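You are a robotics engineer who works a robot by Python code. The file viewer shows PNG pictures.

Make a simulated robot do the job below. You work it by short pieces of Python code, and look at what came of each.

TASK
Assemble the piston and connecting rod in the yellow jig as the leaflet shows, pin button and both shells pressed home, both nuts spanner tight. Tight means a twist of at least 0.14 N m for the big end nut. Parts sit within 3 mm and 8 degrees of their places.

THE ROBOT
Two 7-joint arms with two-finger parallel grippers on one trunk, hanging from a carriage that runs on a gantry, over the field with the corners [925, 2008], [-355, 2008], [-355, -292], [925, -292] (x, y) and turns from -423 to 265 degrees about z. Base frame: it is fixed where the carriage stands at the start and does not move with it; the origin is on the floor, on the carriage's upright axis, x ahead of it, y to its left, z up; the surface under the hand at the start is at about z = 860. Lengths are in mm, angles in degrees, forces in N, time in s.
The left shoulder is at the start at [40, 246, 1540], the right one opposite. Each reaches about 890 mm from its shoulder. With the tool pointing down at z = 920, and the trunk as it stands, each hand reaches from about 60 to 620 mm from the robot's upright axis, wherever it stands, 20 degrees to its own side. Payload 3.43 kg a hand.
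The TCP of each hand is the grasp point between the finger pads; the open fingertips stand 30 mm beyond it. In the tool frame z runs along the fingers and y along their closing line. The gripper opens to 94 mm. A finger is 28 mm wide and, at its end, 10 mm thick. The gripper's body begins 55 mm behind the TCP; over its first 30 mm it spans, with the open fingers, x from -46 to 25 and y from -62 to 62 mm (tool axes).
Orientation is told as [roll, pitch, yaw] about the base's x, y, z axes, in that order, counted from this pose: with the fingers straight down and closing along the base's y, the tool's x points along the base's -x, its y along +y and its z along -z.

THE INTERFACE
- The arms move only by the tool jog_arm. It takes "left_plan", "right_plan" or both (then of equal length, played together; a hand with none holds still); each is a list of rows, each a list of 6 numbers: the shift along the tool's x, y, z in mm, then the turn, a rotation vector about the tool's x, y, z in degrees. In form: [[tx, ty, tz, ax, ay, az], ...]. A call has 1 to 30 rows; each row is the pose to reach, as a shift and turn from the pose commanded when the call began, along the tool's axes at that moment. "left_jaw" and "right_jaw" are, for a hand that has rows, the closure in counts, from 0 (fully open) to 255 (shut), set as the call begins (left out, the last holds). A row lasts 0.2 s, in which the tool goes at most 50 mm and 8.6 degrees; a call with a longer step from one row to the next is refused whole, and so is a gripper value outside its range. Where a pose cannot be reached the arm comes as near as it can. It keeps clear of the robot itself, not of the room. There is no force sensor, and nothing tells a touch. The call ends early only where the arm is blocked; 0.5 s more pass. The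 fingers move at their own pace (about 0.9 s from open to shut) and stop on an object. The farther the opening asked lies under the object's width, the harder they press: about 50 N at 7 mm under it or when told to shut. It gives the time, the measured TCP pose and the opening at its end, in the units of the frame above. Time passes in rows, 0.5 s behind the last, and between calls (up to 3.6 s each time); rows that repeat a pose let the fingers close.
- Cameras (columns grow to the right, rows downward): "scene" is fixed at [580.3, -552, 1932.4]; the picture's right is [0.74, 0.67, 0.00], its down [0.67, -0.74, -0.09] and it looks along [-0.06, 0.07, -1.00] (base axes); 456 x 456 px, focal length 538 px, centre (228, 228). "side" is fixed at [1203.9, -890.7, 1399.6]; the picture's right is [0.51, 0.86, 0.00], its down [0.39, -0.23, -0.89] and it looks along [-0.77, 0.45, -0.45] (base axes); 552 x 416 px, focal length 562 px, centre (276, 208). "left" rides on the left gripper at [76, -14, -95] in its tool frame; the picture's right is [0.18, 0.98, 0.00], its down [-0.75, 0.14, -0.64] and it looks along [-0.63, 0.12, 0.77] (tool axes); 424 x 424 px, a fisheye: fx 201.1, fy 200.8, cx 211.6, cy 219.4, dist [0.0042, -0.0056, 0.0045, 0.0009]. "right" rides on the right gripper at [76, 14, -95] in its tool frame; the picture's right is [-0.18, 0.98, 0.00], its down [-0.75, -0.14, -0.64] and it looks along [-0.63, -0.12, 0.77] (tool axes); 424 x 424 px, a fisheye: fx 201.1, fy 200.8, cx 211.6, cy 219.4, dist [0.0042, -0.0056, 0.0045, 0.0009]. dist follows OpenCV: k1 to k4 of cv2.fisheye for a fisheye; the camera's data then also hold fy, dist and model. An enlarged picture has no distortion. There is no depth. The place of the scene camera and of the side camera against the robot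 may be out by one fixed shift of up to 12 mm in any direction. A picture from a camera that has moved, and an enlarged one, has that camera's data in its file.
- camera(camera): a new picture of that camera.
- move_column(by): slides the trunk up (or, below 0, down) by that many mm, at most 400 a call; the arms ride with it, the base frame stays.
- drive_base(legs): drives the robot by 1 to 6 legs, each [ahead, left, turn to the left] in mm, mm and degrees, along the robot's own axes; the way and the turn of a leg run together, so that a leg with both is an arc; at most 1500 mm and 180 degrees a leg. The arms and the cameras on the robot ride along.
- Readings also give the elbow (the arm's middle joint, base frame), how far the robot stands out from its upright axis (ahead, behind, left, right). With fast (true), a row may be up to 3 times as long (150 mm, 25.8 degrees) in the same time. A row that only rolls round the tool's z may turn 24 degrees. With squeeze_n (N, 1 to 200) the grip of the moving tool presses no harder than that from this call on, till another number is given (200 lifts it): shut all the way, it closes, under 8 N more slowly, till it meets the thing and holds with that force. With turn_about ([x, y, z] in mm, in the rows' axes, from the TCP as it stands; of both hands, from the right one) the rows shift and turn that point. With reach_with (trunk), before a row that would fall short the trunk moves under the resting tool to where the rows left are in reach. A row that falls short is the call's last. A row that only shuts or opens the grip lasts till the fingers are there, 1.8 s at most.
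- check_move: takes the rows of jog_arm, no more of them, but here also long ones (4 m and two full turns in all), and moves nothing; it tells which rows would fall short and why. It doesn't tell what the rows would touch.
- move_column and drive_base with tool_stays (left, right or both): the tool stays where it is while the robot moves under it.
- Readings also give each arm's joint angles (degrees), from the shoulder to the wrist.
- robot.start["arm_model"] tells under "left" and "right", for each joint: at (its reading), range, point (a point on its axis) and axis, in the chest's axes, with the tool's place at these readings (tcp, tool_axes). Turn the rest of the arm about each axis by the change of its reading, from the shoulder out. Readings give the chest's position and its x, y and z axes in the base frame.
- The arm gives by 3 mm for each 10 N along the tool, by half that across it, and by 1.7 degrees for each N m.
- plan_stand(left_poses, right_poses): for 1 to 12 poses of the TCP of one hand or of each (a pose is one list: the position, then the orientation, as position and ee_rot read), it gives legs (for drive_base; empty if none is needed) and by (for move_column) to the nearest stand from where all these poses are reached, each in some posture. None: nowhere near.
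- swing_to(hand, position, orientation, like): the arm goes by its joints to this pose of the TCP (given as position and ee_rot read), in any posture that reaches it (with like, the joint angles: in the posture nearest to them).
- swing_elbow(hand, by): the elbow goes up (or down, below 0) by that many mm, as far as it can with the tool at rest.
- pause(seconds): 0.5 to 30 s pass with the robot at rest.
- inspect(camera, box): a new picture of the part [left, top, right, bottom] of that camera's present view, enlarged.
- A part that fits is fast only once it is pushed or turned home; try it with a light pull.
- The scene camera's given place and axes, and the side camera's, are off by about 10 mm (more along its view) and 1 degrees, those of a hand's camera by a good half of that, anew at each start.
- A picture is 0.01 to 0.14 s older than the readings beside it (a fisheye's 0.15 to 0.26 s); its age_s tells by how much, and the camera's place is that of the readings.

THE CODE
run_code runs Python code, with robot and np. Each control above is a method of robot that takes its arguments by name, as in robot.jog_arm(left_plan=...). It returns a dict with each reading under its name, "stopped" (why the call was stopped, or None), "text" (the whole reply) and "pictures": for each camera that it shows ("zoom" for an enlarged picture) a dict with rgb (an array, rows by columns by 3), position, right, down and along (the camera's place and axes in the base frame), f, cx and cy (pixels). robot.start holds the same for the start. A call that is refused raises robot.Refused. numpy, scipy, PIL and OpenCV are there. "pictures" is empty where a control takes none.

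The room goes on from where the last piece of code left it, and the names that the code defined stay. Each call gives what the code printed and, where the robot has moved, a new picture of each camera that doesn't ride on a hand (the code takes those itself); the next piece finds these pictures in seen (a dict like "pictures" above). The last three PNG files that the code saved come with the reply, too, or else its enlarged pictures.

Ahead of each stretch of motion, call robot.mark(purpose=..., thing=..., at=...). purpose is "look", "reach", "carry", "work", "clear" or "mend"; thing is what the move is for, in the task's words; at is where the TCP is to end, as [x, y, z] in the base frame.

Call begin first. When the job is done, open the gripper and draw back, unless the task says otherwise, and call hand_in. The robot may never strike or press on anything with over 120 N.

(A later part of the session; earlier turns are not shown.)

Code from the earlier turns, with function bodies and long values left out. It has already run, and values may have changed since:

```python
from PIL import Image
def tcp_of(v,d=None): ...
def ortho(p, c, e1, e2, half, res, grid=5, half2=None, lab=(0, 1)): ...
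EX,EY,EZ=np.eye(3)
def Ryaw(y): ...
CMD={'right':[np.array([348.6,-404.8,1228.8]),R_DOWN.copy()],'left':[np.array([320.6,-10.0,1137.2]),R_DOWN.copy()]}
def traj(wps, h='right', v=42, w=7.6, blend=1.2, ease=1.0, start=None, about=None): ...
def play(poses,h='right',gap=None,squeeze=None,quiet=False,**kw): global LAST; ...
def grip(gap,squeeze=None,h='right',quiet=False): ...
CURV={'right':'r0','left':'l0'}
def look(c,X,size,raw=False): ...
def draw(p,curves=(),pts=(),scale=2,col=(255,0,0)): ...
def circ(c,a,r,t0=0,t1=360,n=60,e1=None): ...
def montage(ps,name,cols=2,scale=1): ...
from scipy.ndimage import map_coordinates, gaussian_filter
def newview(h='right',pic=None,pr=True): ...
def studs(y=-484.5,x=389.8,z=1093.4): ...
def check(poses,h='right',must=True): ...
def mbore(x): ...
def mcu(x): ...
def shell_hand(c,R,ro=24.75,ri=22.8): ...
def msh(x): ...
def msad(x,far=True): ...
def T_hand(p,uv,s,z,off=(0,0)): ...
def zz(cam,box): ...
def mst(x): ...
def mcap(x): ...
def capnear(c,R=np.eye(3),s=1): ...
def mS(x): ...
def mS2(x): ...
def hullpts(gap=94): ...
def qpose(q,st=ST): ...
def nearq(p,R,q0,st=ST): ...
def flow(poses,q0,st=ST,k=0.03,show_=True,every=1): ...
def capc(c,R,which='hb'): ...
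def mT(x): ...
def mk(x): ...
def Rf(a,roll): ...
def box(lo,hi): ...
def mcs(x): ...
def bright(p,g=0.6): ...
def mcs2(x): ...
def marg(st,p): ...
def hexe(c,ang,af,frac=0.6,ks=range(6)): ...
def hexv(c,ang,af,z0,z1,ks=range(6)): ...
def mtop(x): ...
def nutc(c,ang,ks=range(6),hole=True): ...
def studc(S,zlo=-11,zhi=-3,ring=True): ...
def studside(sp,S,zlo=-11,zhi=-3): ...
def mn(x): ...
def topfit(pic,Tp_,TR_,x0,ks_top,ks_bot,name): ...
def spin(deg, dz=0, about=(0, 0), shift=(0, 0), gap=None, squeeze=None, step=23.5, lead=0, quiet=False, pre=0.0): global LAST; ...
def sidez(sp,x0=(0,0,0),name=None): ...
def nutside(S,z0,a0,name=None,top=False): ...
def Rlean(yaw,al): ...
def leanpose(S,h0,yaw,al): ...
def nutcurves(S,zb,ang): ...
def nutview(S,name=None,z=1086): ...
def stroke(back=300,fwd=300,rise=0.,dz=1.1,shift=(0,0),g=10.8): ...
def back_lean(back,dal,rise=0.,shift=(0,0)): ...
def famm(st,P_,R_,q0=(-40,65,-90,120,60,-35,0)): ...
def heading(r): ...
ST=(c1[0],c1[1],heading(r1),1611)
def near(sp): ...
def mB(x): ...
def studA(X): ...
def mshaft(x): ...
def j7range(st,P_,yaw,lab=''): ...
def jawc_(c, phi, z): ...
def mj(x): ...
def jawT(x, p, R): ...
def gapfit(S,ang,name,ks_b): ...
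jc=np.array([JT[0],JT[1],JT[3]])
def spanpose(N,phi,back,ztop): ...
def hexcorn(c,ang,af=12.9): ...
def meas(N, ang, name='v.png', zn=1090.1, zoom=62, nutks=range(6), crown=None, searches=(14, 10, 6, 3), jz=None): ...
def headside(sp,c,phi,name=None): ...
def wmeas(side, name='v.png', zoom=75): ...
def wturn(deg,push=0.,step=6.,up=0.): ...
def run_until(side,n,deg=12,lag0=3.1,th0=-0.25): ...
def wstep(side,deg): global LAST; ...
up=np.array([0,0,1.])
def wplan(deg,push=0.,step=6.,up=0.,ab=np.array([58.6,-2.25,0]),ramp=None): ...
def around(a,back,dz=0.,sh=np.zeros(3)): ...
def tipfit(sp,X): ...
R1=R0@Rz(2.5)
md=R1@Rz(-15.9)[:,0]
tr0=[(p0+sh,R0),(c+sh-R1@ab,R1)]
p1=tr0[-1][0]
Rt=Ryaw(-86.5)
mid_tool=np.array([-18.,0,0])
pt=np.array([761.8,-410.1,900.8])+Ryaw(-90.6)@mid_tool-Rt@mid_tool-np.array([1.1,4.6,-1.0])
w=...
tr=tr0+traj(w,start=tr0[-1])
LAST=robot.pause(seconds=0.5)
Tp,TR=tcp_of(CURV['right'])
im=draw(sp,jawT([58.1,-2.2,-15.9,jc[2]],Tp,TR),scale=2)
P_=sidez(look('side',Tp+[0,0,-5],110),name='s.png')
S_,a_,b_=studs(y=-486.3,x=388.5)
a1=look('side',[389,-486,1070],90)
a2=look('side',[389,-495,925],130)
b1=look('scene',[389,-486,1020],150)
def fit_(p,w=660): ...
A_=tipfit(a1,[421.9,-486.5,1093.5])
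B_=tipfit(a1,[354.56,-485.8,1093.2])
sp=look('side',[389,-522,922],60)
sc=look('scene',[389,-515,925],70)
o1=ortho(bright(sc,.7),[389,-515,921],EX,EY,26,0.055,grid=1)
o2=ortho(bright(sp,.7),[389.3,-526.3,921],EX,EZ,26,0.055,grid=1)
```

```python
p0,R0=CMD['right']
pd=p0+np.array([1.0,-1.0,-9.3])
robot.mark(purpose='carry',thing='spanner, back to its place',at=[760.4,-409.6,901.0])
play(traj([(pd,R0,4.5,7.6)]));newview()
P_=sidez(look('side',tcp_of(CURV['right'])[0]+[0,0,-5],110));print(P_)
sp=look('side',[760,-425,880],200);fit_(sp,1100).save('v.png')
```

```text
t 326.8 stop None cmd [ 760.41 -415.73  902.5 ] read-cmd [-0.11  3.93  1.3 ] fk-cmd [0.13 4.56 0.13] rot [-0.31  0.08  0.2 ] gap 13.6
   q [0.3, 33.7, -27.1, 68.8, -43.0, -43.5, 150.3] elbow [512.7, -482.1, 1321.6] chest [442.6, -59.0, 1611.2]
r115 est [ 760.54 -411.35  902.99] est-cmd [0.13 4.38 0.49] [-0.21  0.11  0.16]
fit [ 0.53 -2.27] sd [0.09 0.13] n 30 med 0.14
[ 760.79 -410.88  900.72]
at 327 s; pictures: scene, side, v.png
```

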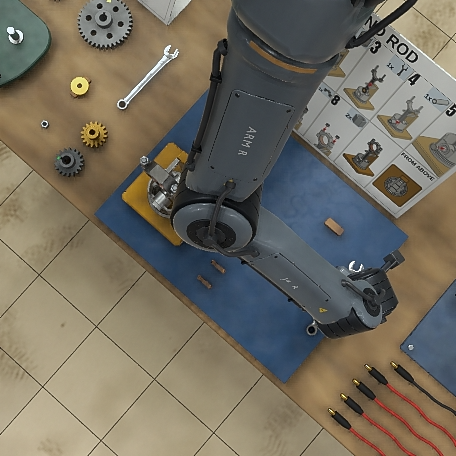

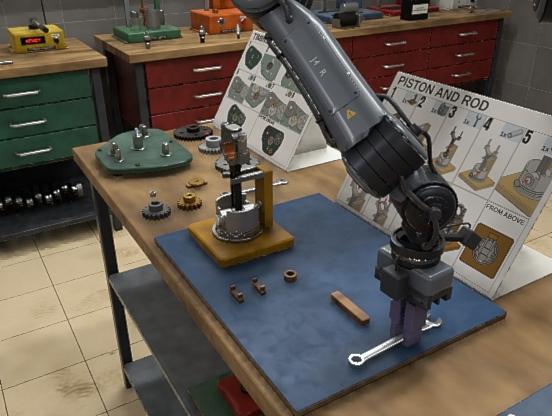

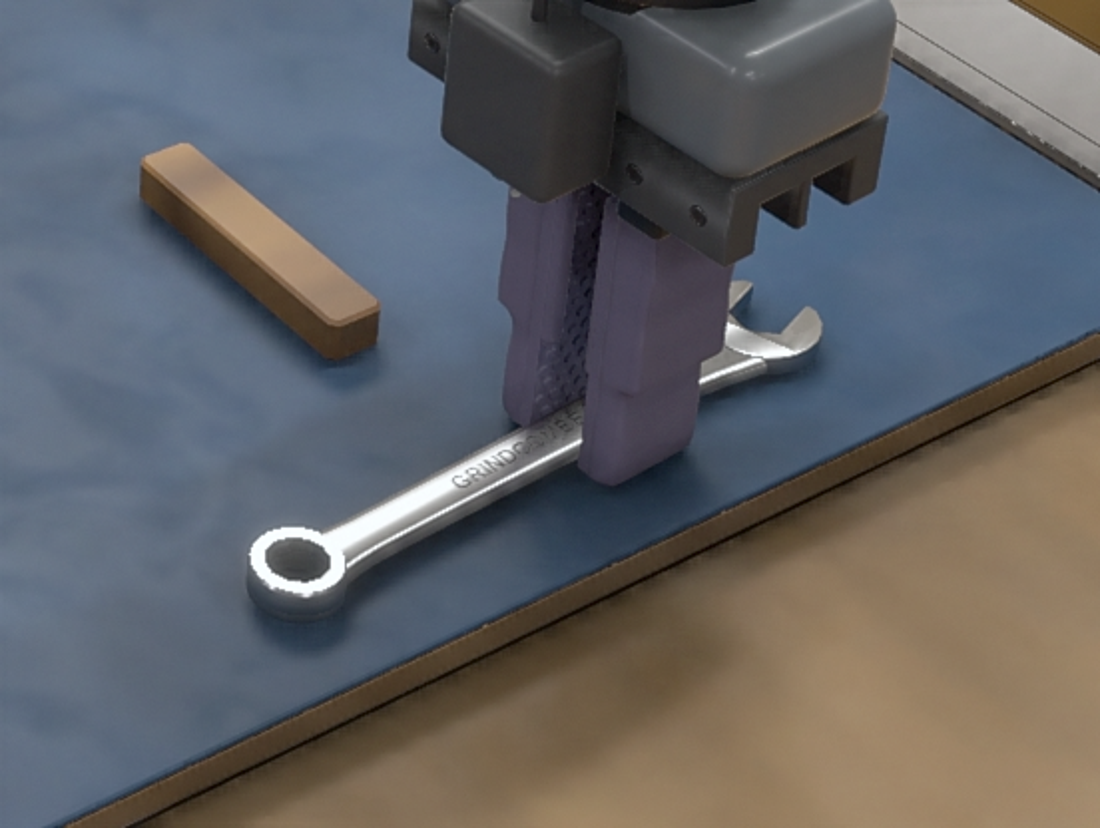

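```python
p0,R0=CMD['right']
pe=np.array([750.,-400.,1130.])
tr=traj([(p0+[0,0,40],R0,22,7.6),(pe,Ryaw(-60),42,7.6)],start=(p0,R0));check(tr)
robot.mark(purpose='clear',thing='spanner',at=[float(v) for v in pe])
grip(34,30)
play(tr,gap=94)
print(LAST['right_finger_gap'],LAST['left_finger_gap'])
```

```text
every row is in reach
t 327.7 stop None cmd [ 760.41 -415.73  902.5 ] read-cmd [-0.01  3.93  1.3 ] fk-cmd [0.13 4.49 0.17] rot [-0.31  0.08  0.2 ] gap 33.7
   q [0.3, 33.7, -27.1, 68.8, -43.0, -43.5, 150.3] elbow [512.7, -482.1, 1321.6] chest [442.6, -59.0, 1611.2]
t 331.7 stop None cmd [ 750. -400. 1130.] read-cmd [0.6 3.4 3.3] fk-cmd [0.37 3.49 2.14] rot [0.17 0.1  0.1 ] gap 93.9
   q [-17.4, -5.6, 17.6, 119.9, 1.1, -101.8, 40.4] elbow [410.7, -282.0, 1280.2] chest [442.6, -59.0, 1611.4]
93.9 94.0
at 332 s; pictures: scene, side
```

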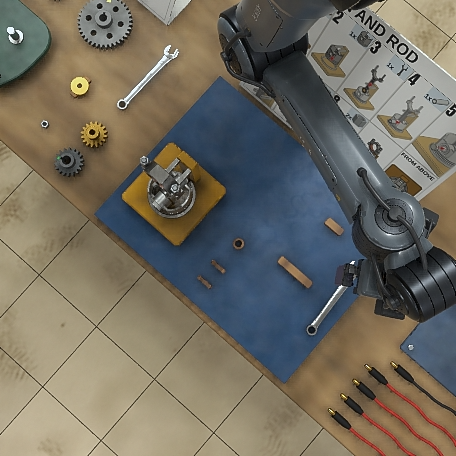

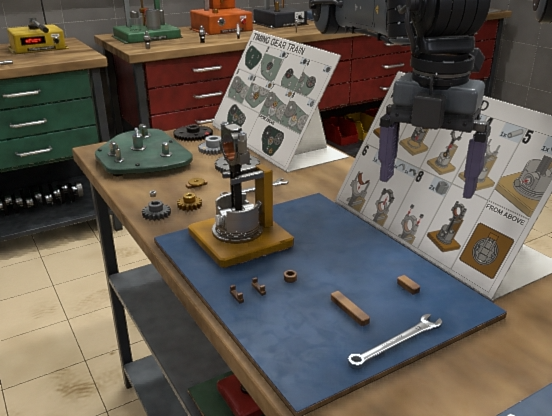

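```python
S_,a_,b_=studs(y=-486.3,x=388.2)
print('centre',S_.mean(0),'yaw',np.degrees(np.arctan2(*(S_[1]-S_[0])[[1,0]])))
ims=[]
for cam in('scene','side'):
    s0=robot.start['pictures'][cam]['rgb'];s1=robot.camera(camera=cam)['pictures'][cam]['rgb']
    df=np.abs(gaussian_filter(s0.astype(float),(1,1,0))-gaussian_filter(s1.astype(float),(1,1,0))).max(2)
    ims.append(np.hstack([s0,s1,np.repeat(np.clip(df*4,0,255).astype(np.uint8)[...,None],3,2)]))
W=max(i.shape[1] for i in ims);Image.fromarray(np.vstack([np.pad(i,((0,0),(0,W-i.shape[1]),(0,0))) for i in ims])).save('v.png')
sc=look('scene',[389,-486,930],130)
o1=ortho(bright(sc,.7),[389.5,-486,921],EX,EY,52,0.11,grid=1);o2=ortho(bright(look('scene',[389,-486,1090],110),.7),[389.5,-486,1092.7],EX,EY,48,0.1,grid=1)
montage([o1,o2],'s.png',2)
lf=look('side',[640,-190,930],330);fit_(lf,1300).save('m.png')
```

```text
stud [ 356.3  -485.23 1097.76] 0.80
stud [ 421.75 -486.7  1093.54] 0.14
centre [ 389.02 -485.97 1095.65] yaw -1.2818848307002386
at 332 s; pictures: v.png, s.png, m.png
```

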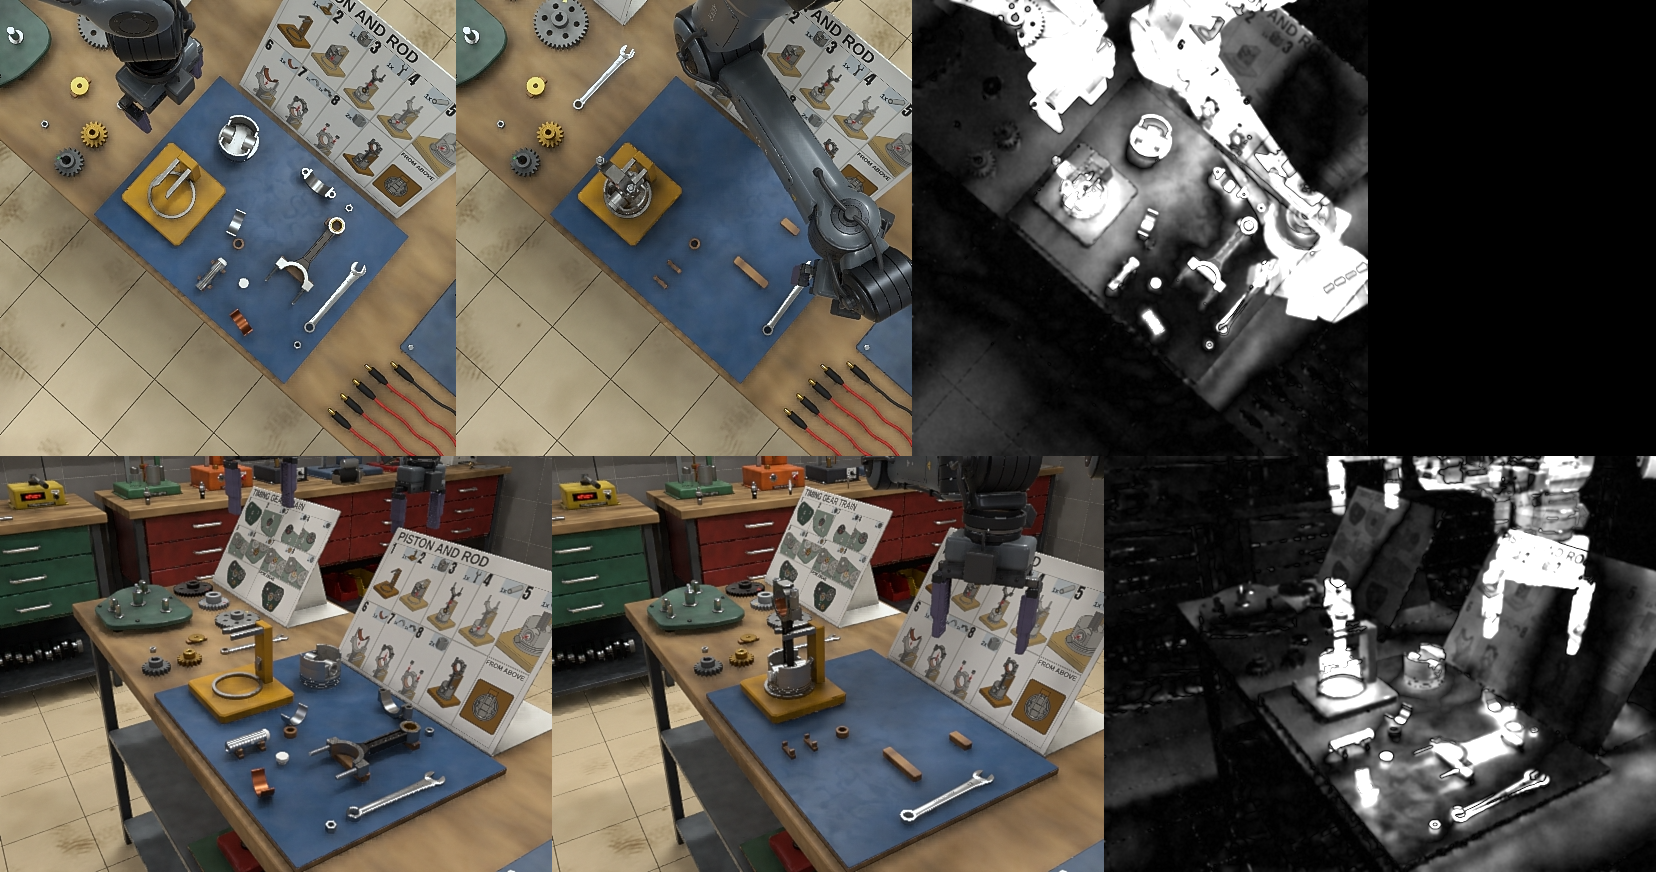

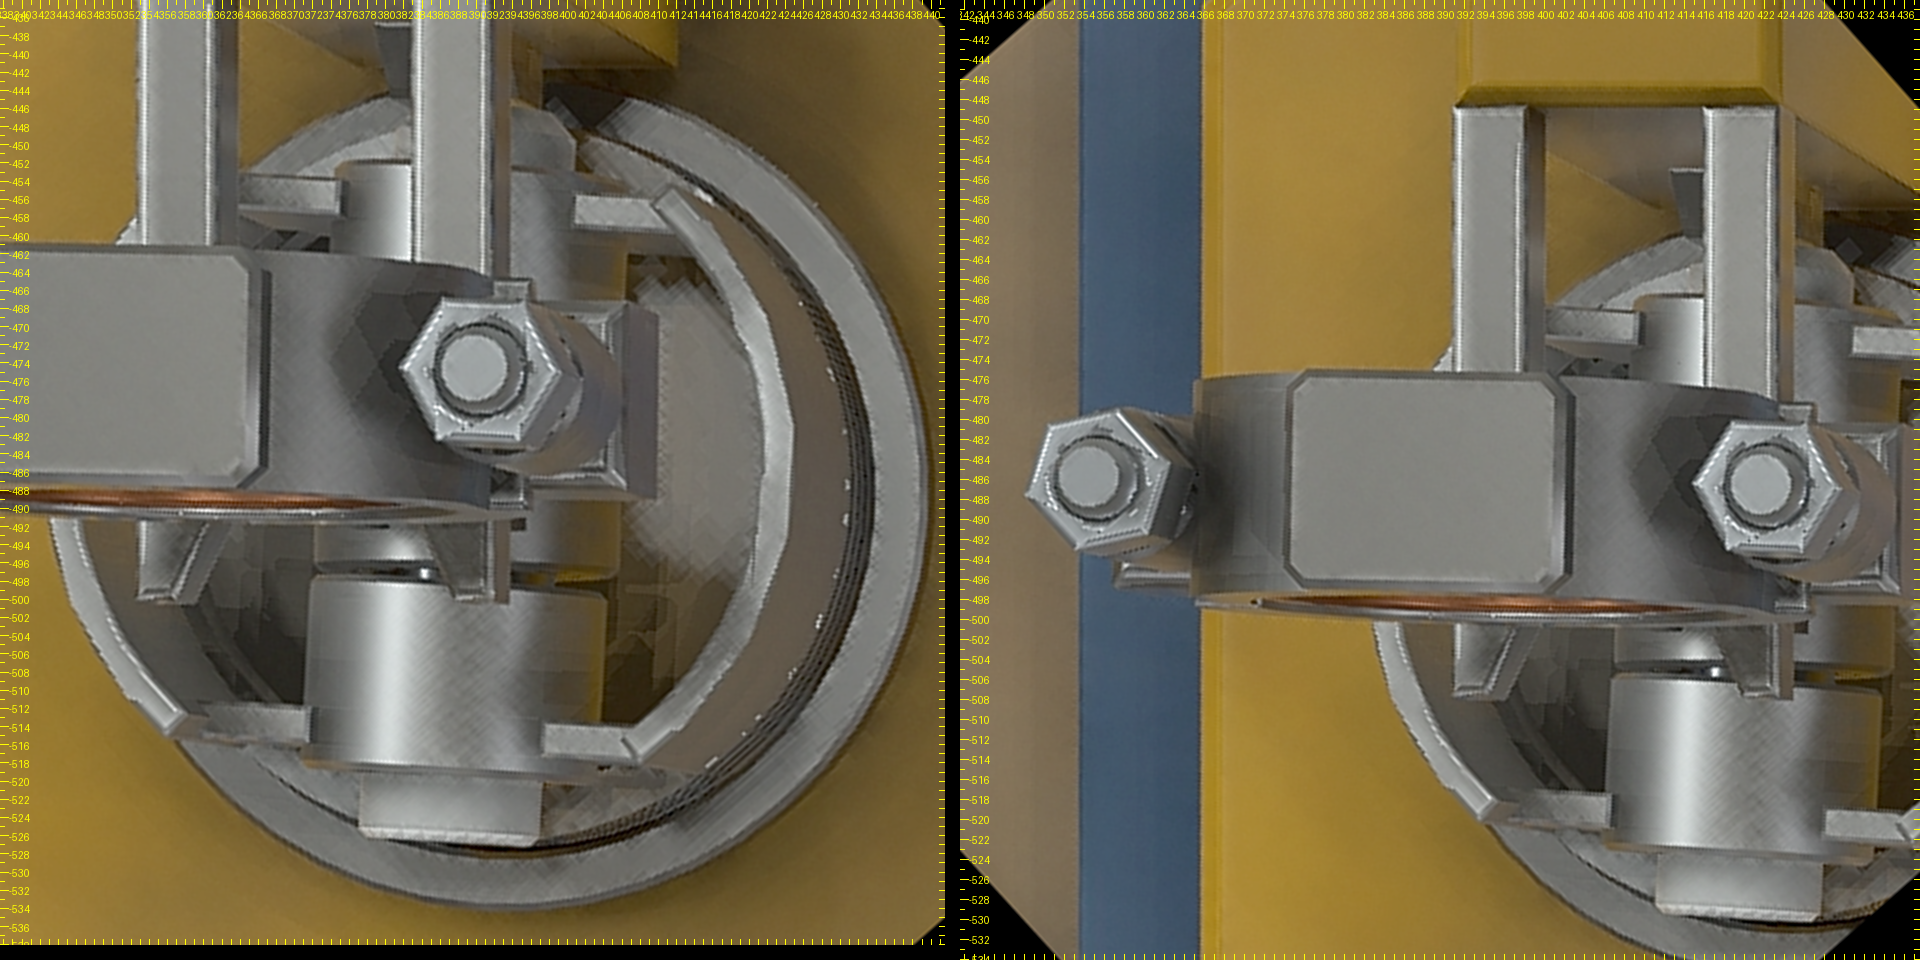

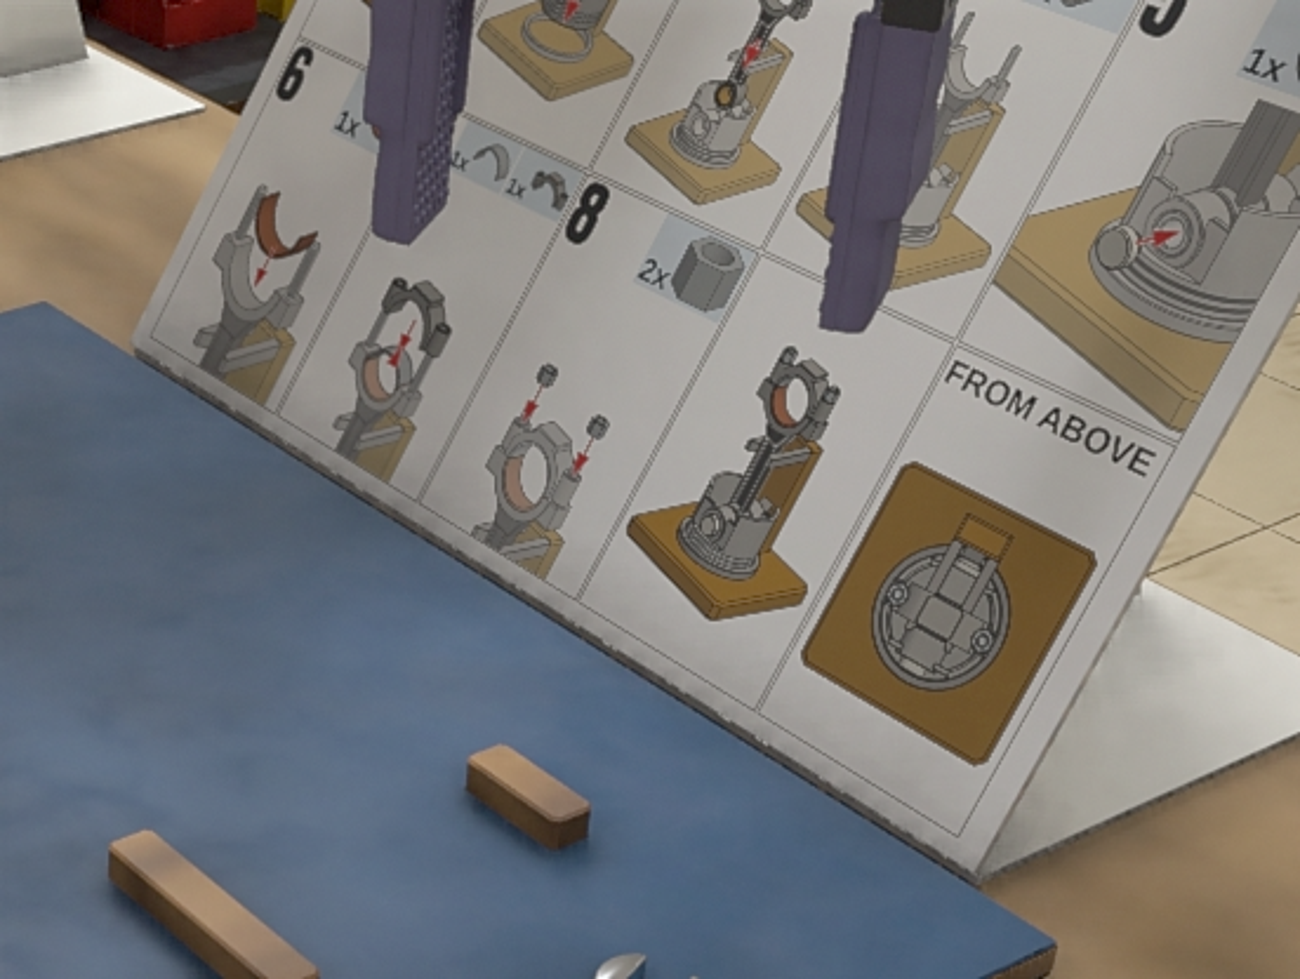

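```python
a1=look('side',[389,-486,1075],80)
A_=tipfit(a1,[421.75,-486.7,1093.5]);B_=tipfit(a1,[354.5,-485.8,1093.2]);print(A_,B_)
draw(a1,[circ(A_,EZ,2.9),circ(B_,EZ,2.9)],scale=2).save('v.png')
```

```text
fit [-0.03  0.07] sd [0.08 0.05] n 57 med 0.14
fit [-0.03 -0.07] sd [0.12 0.05] n 55 med 0.07
[ 421.74 -486.73 1093.57] [ 354.49 -485.82 1093.13]
at 332 s; pictures: v.png
```

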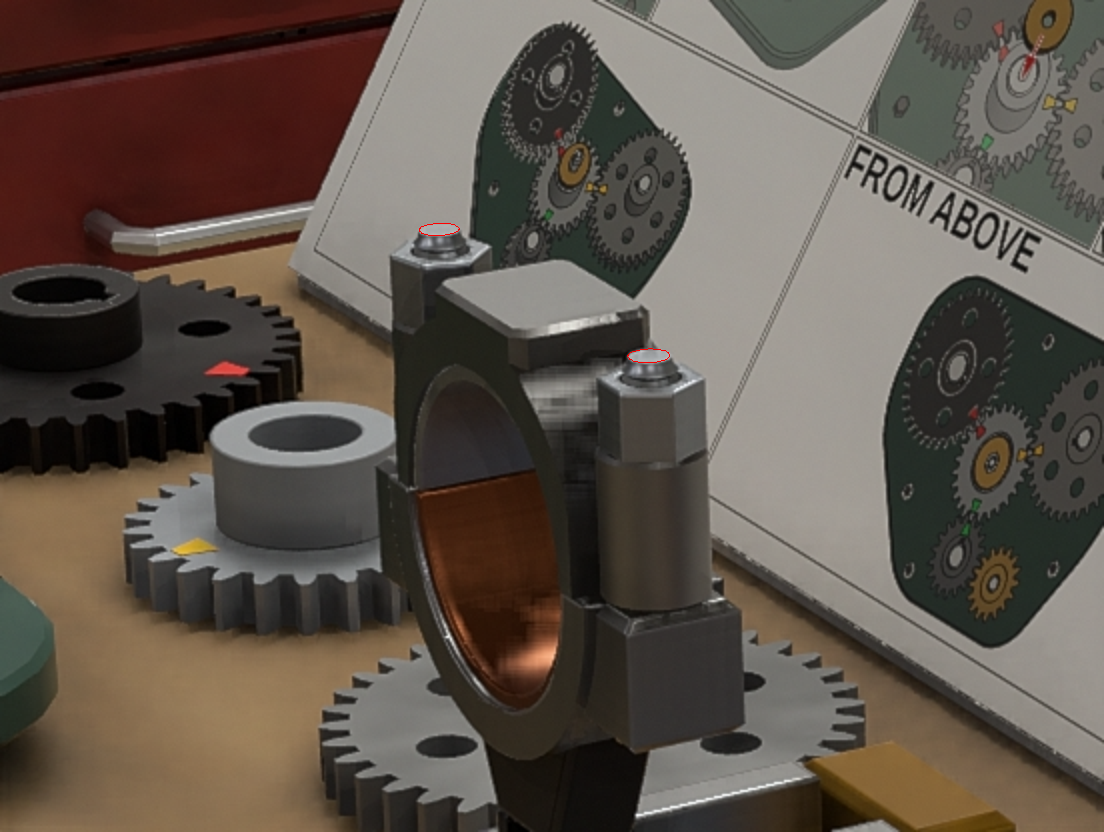

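Request:
hand_in()

```text
Handed in.
```

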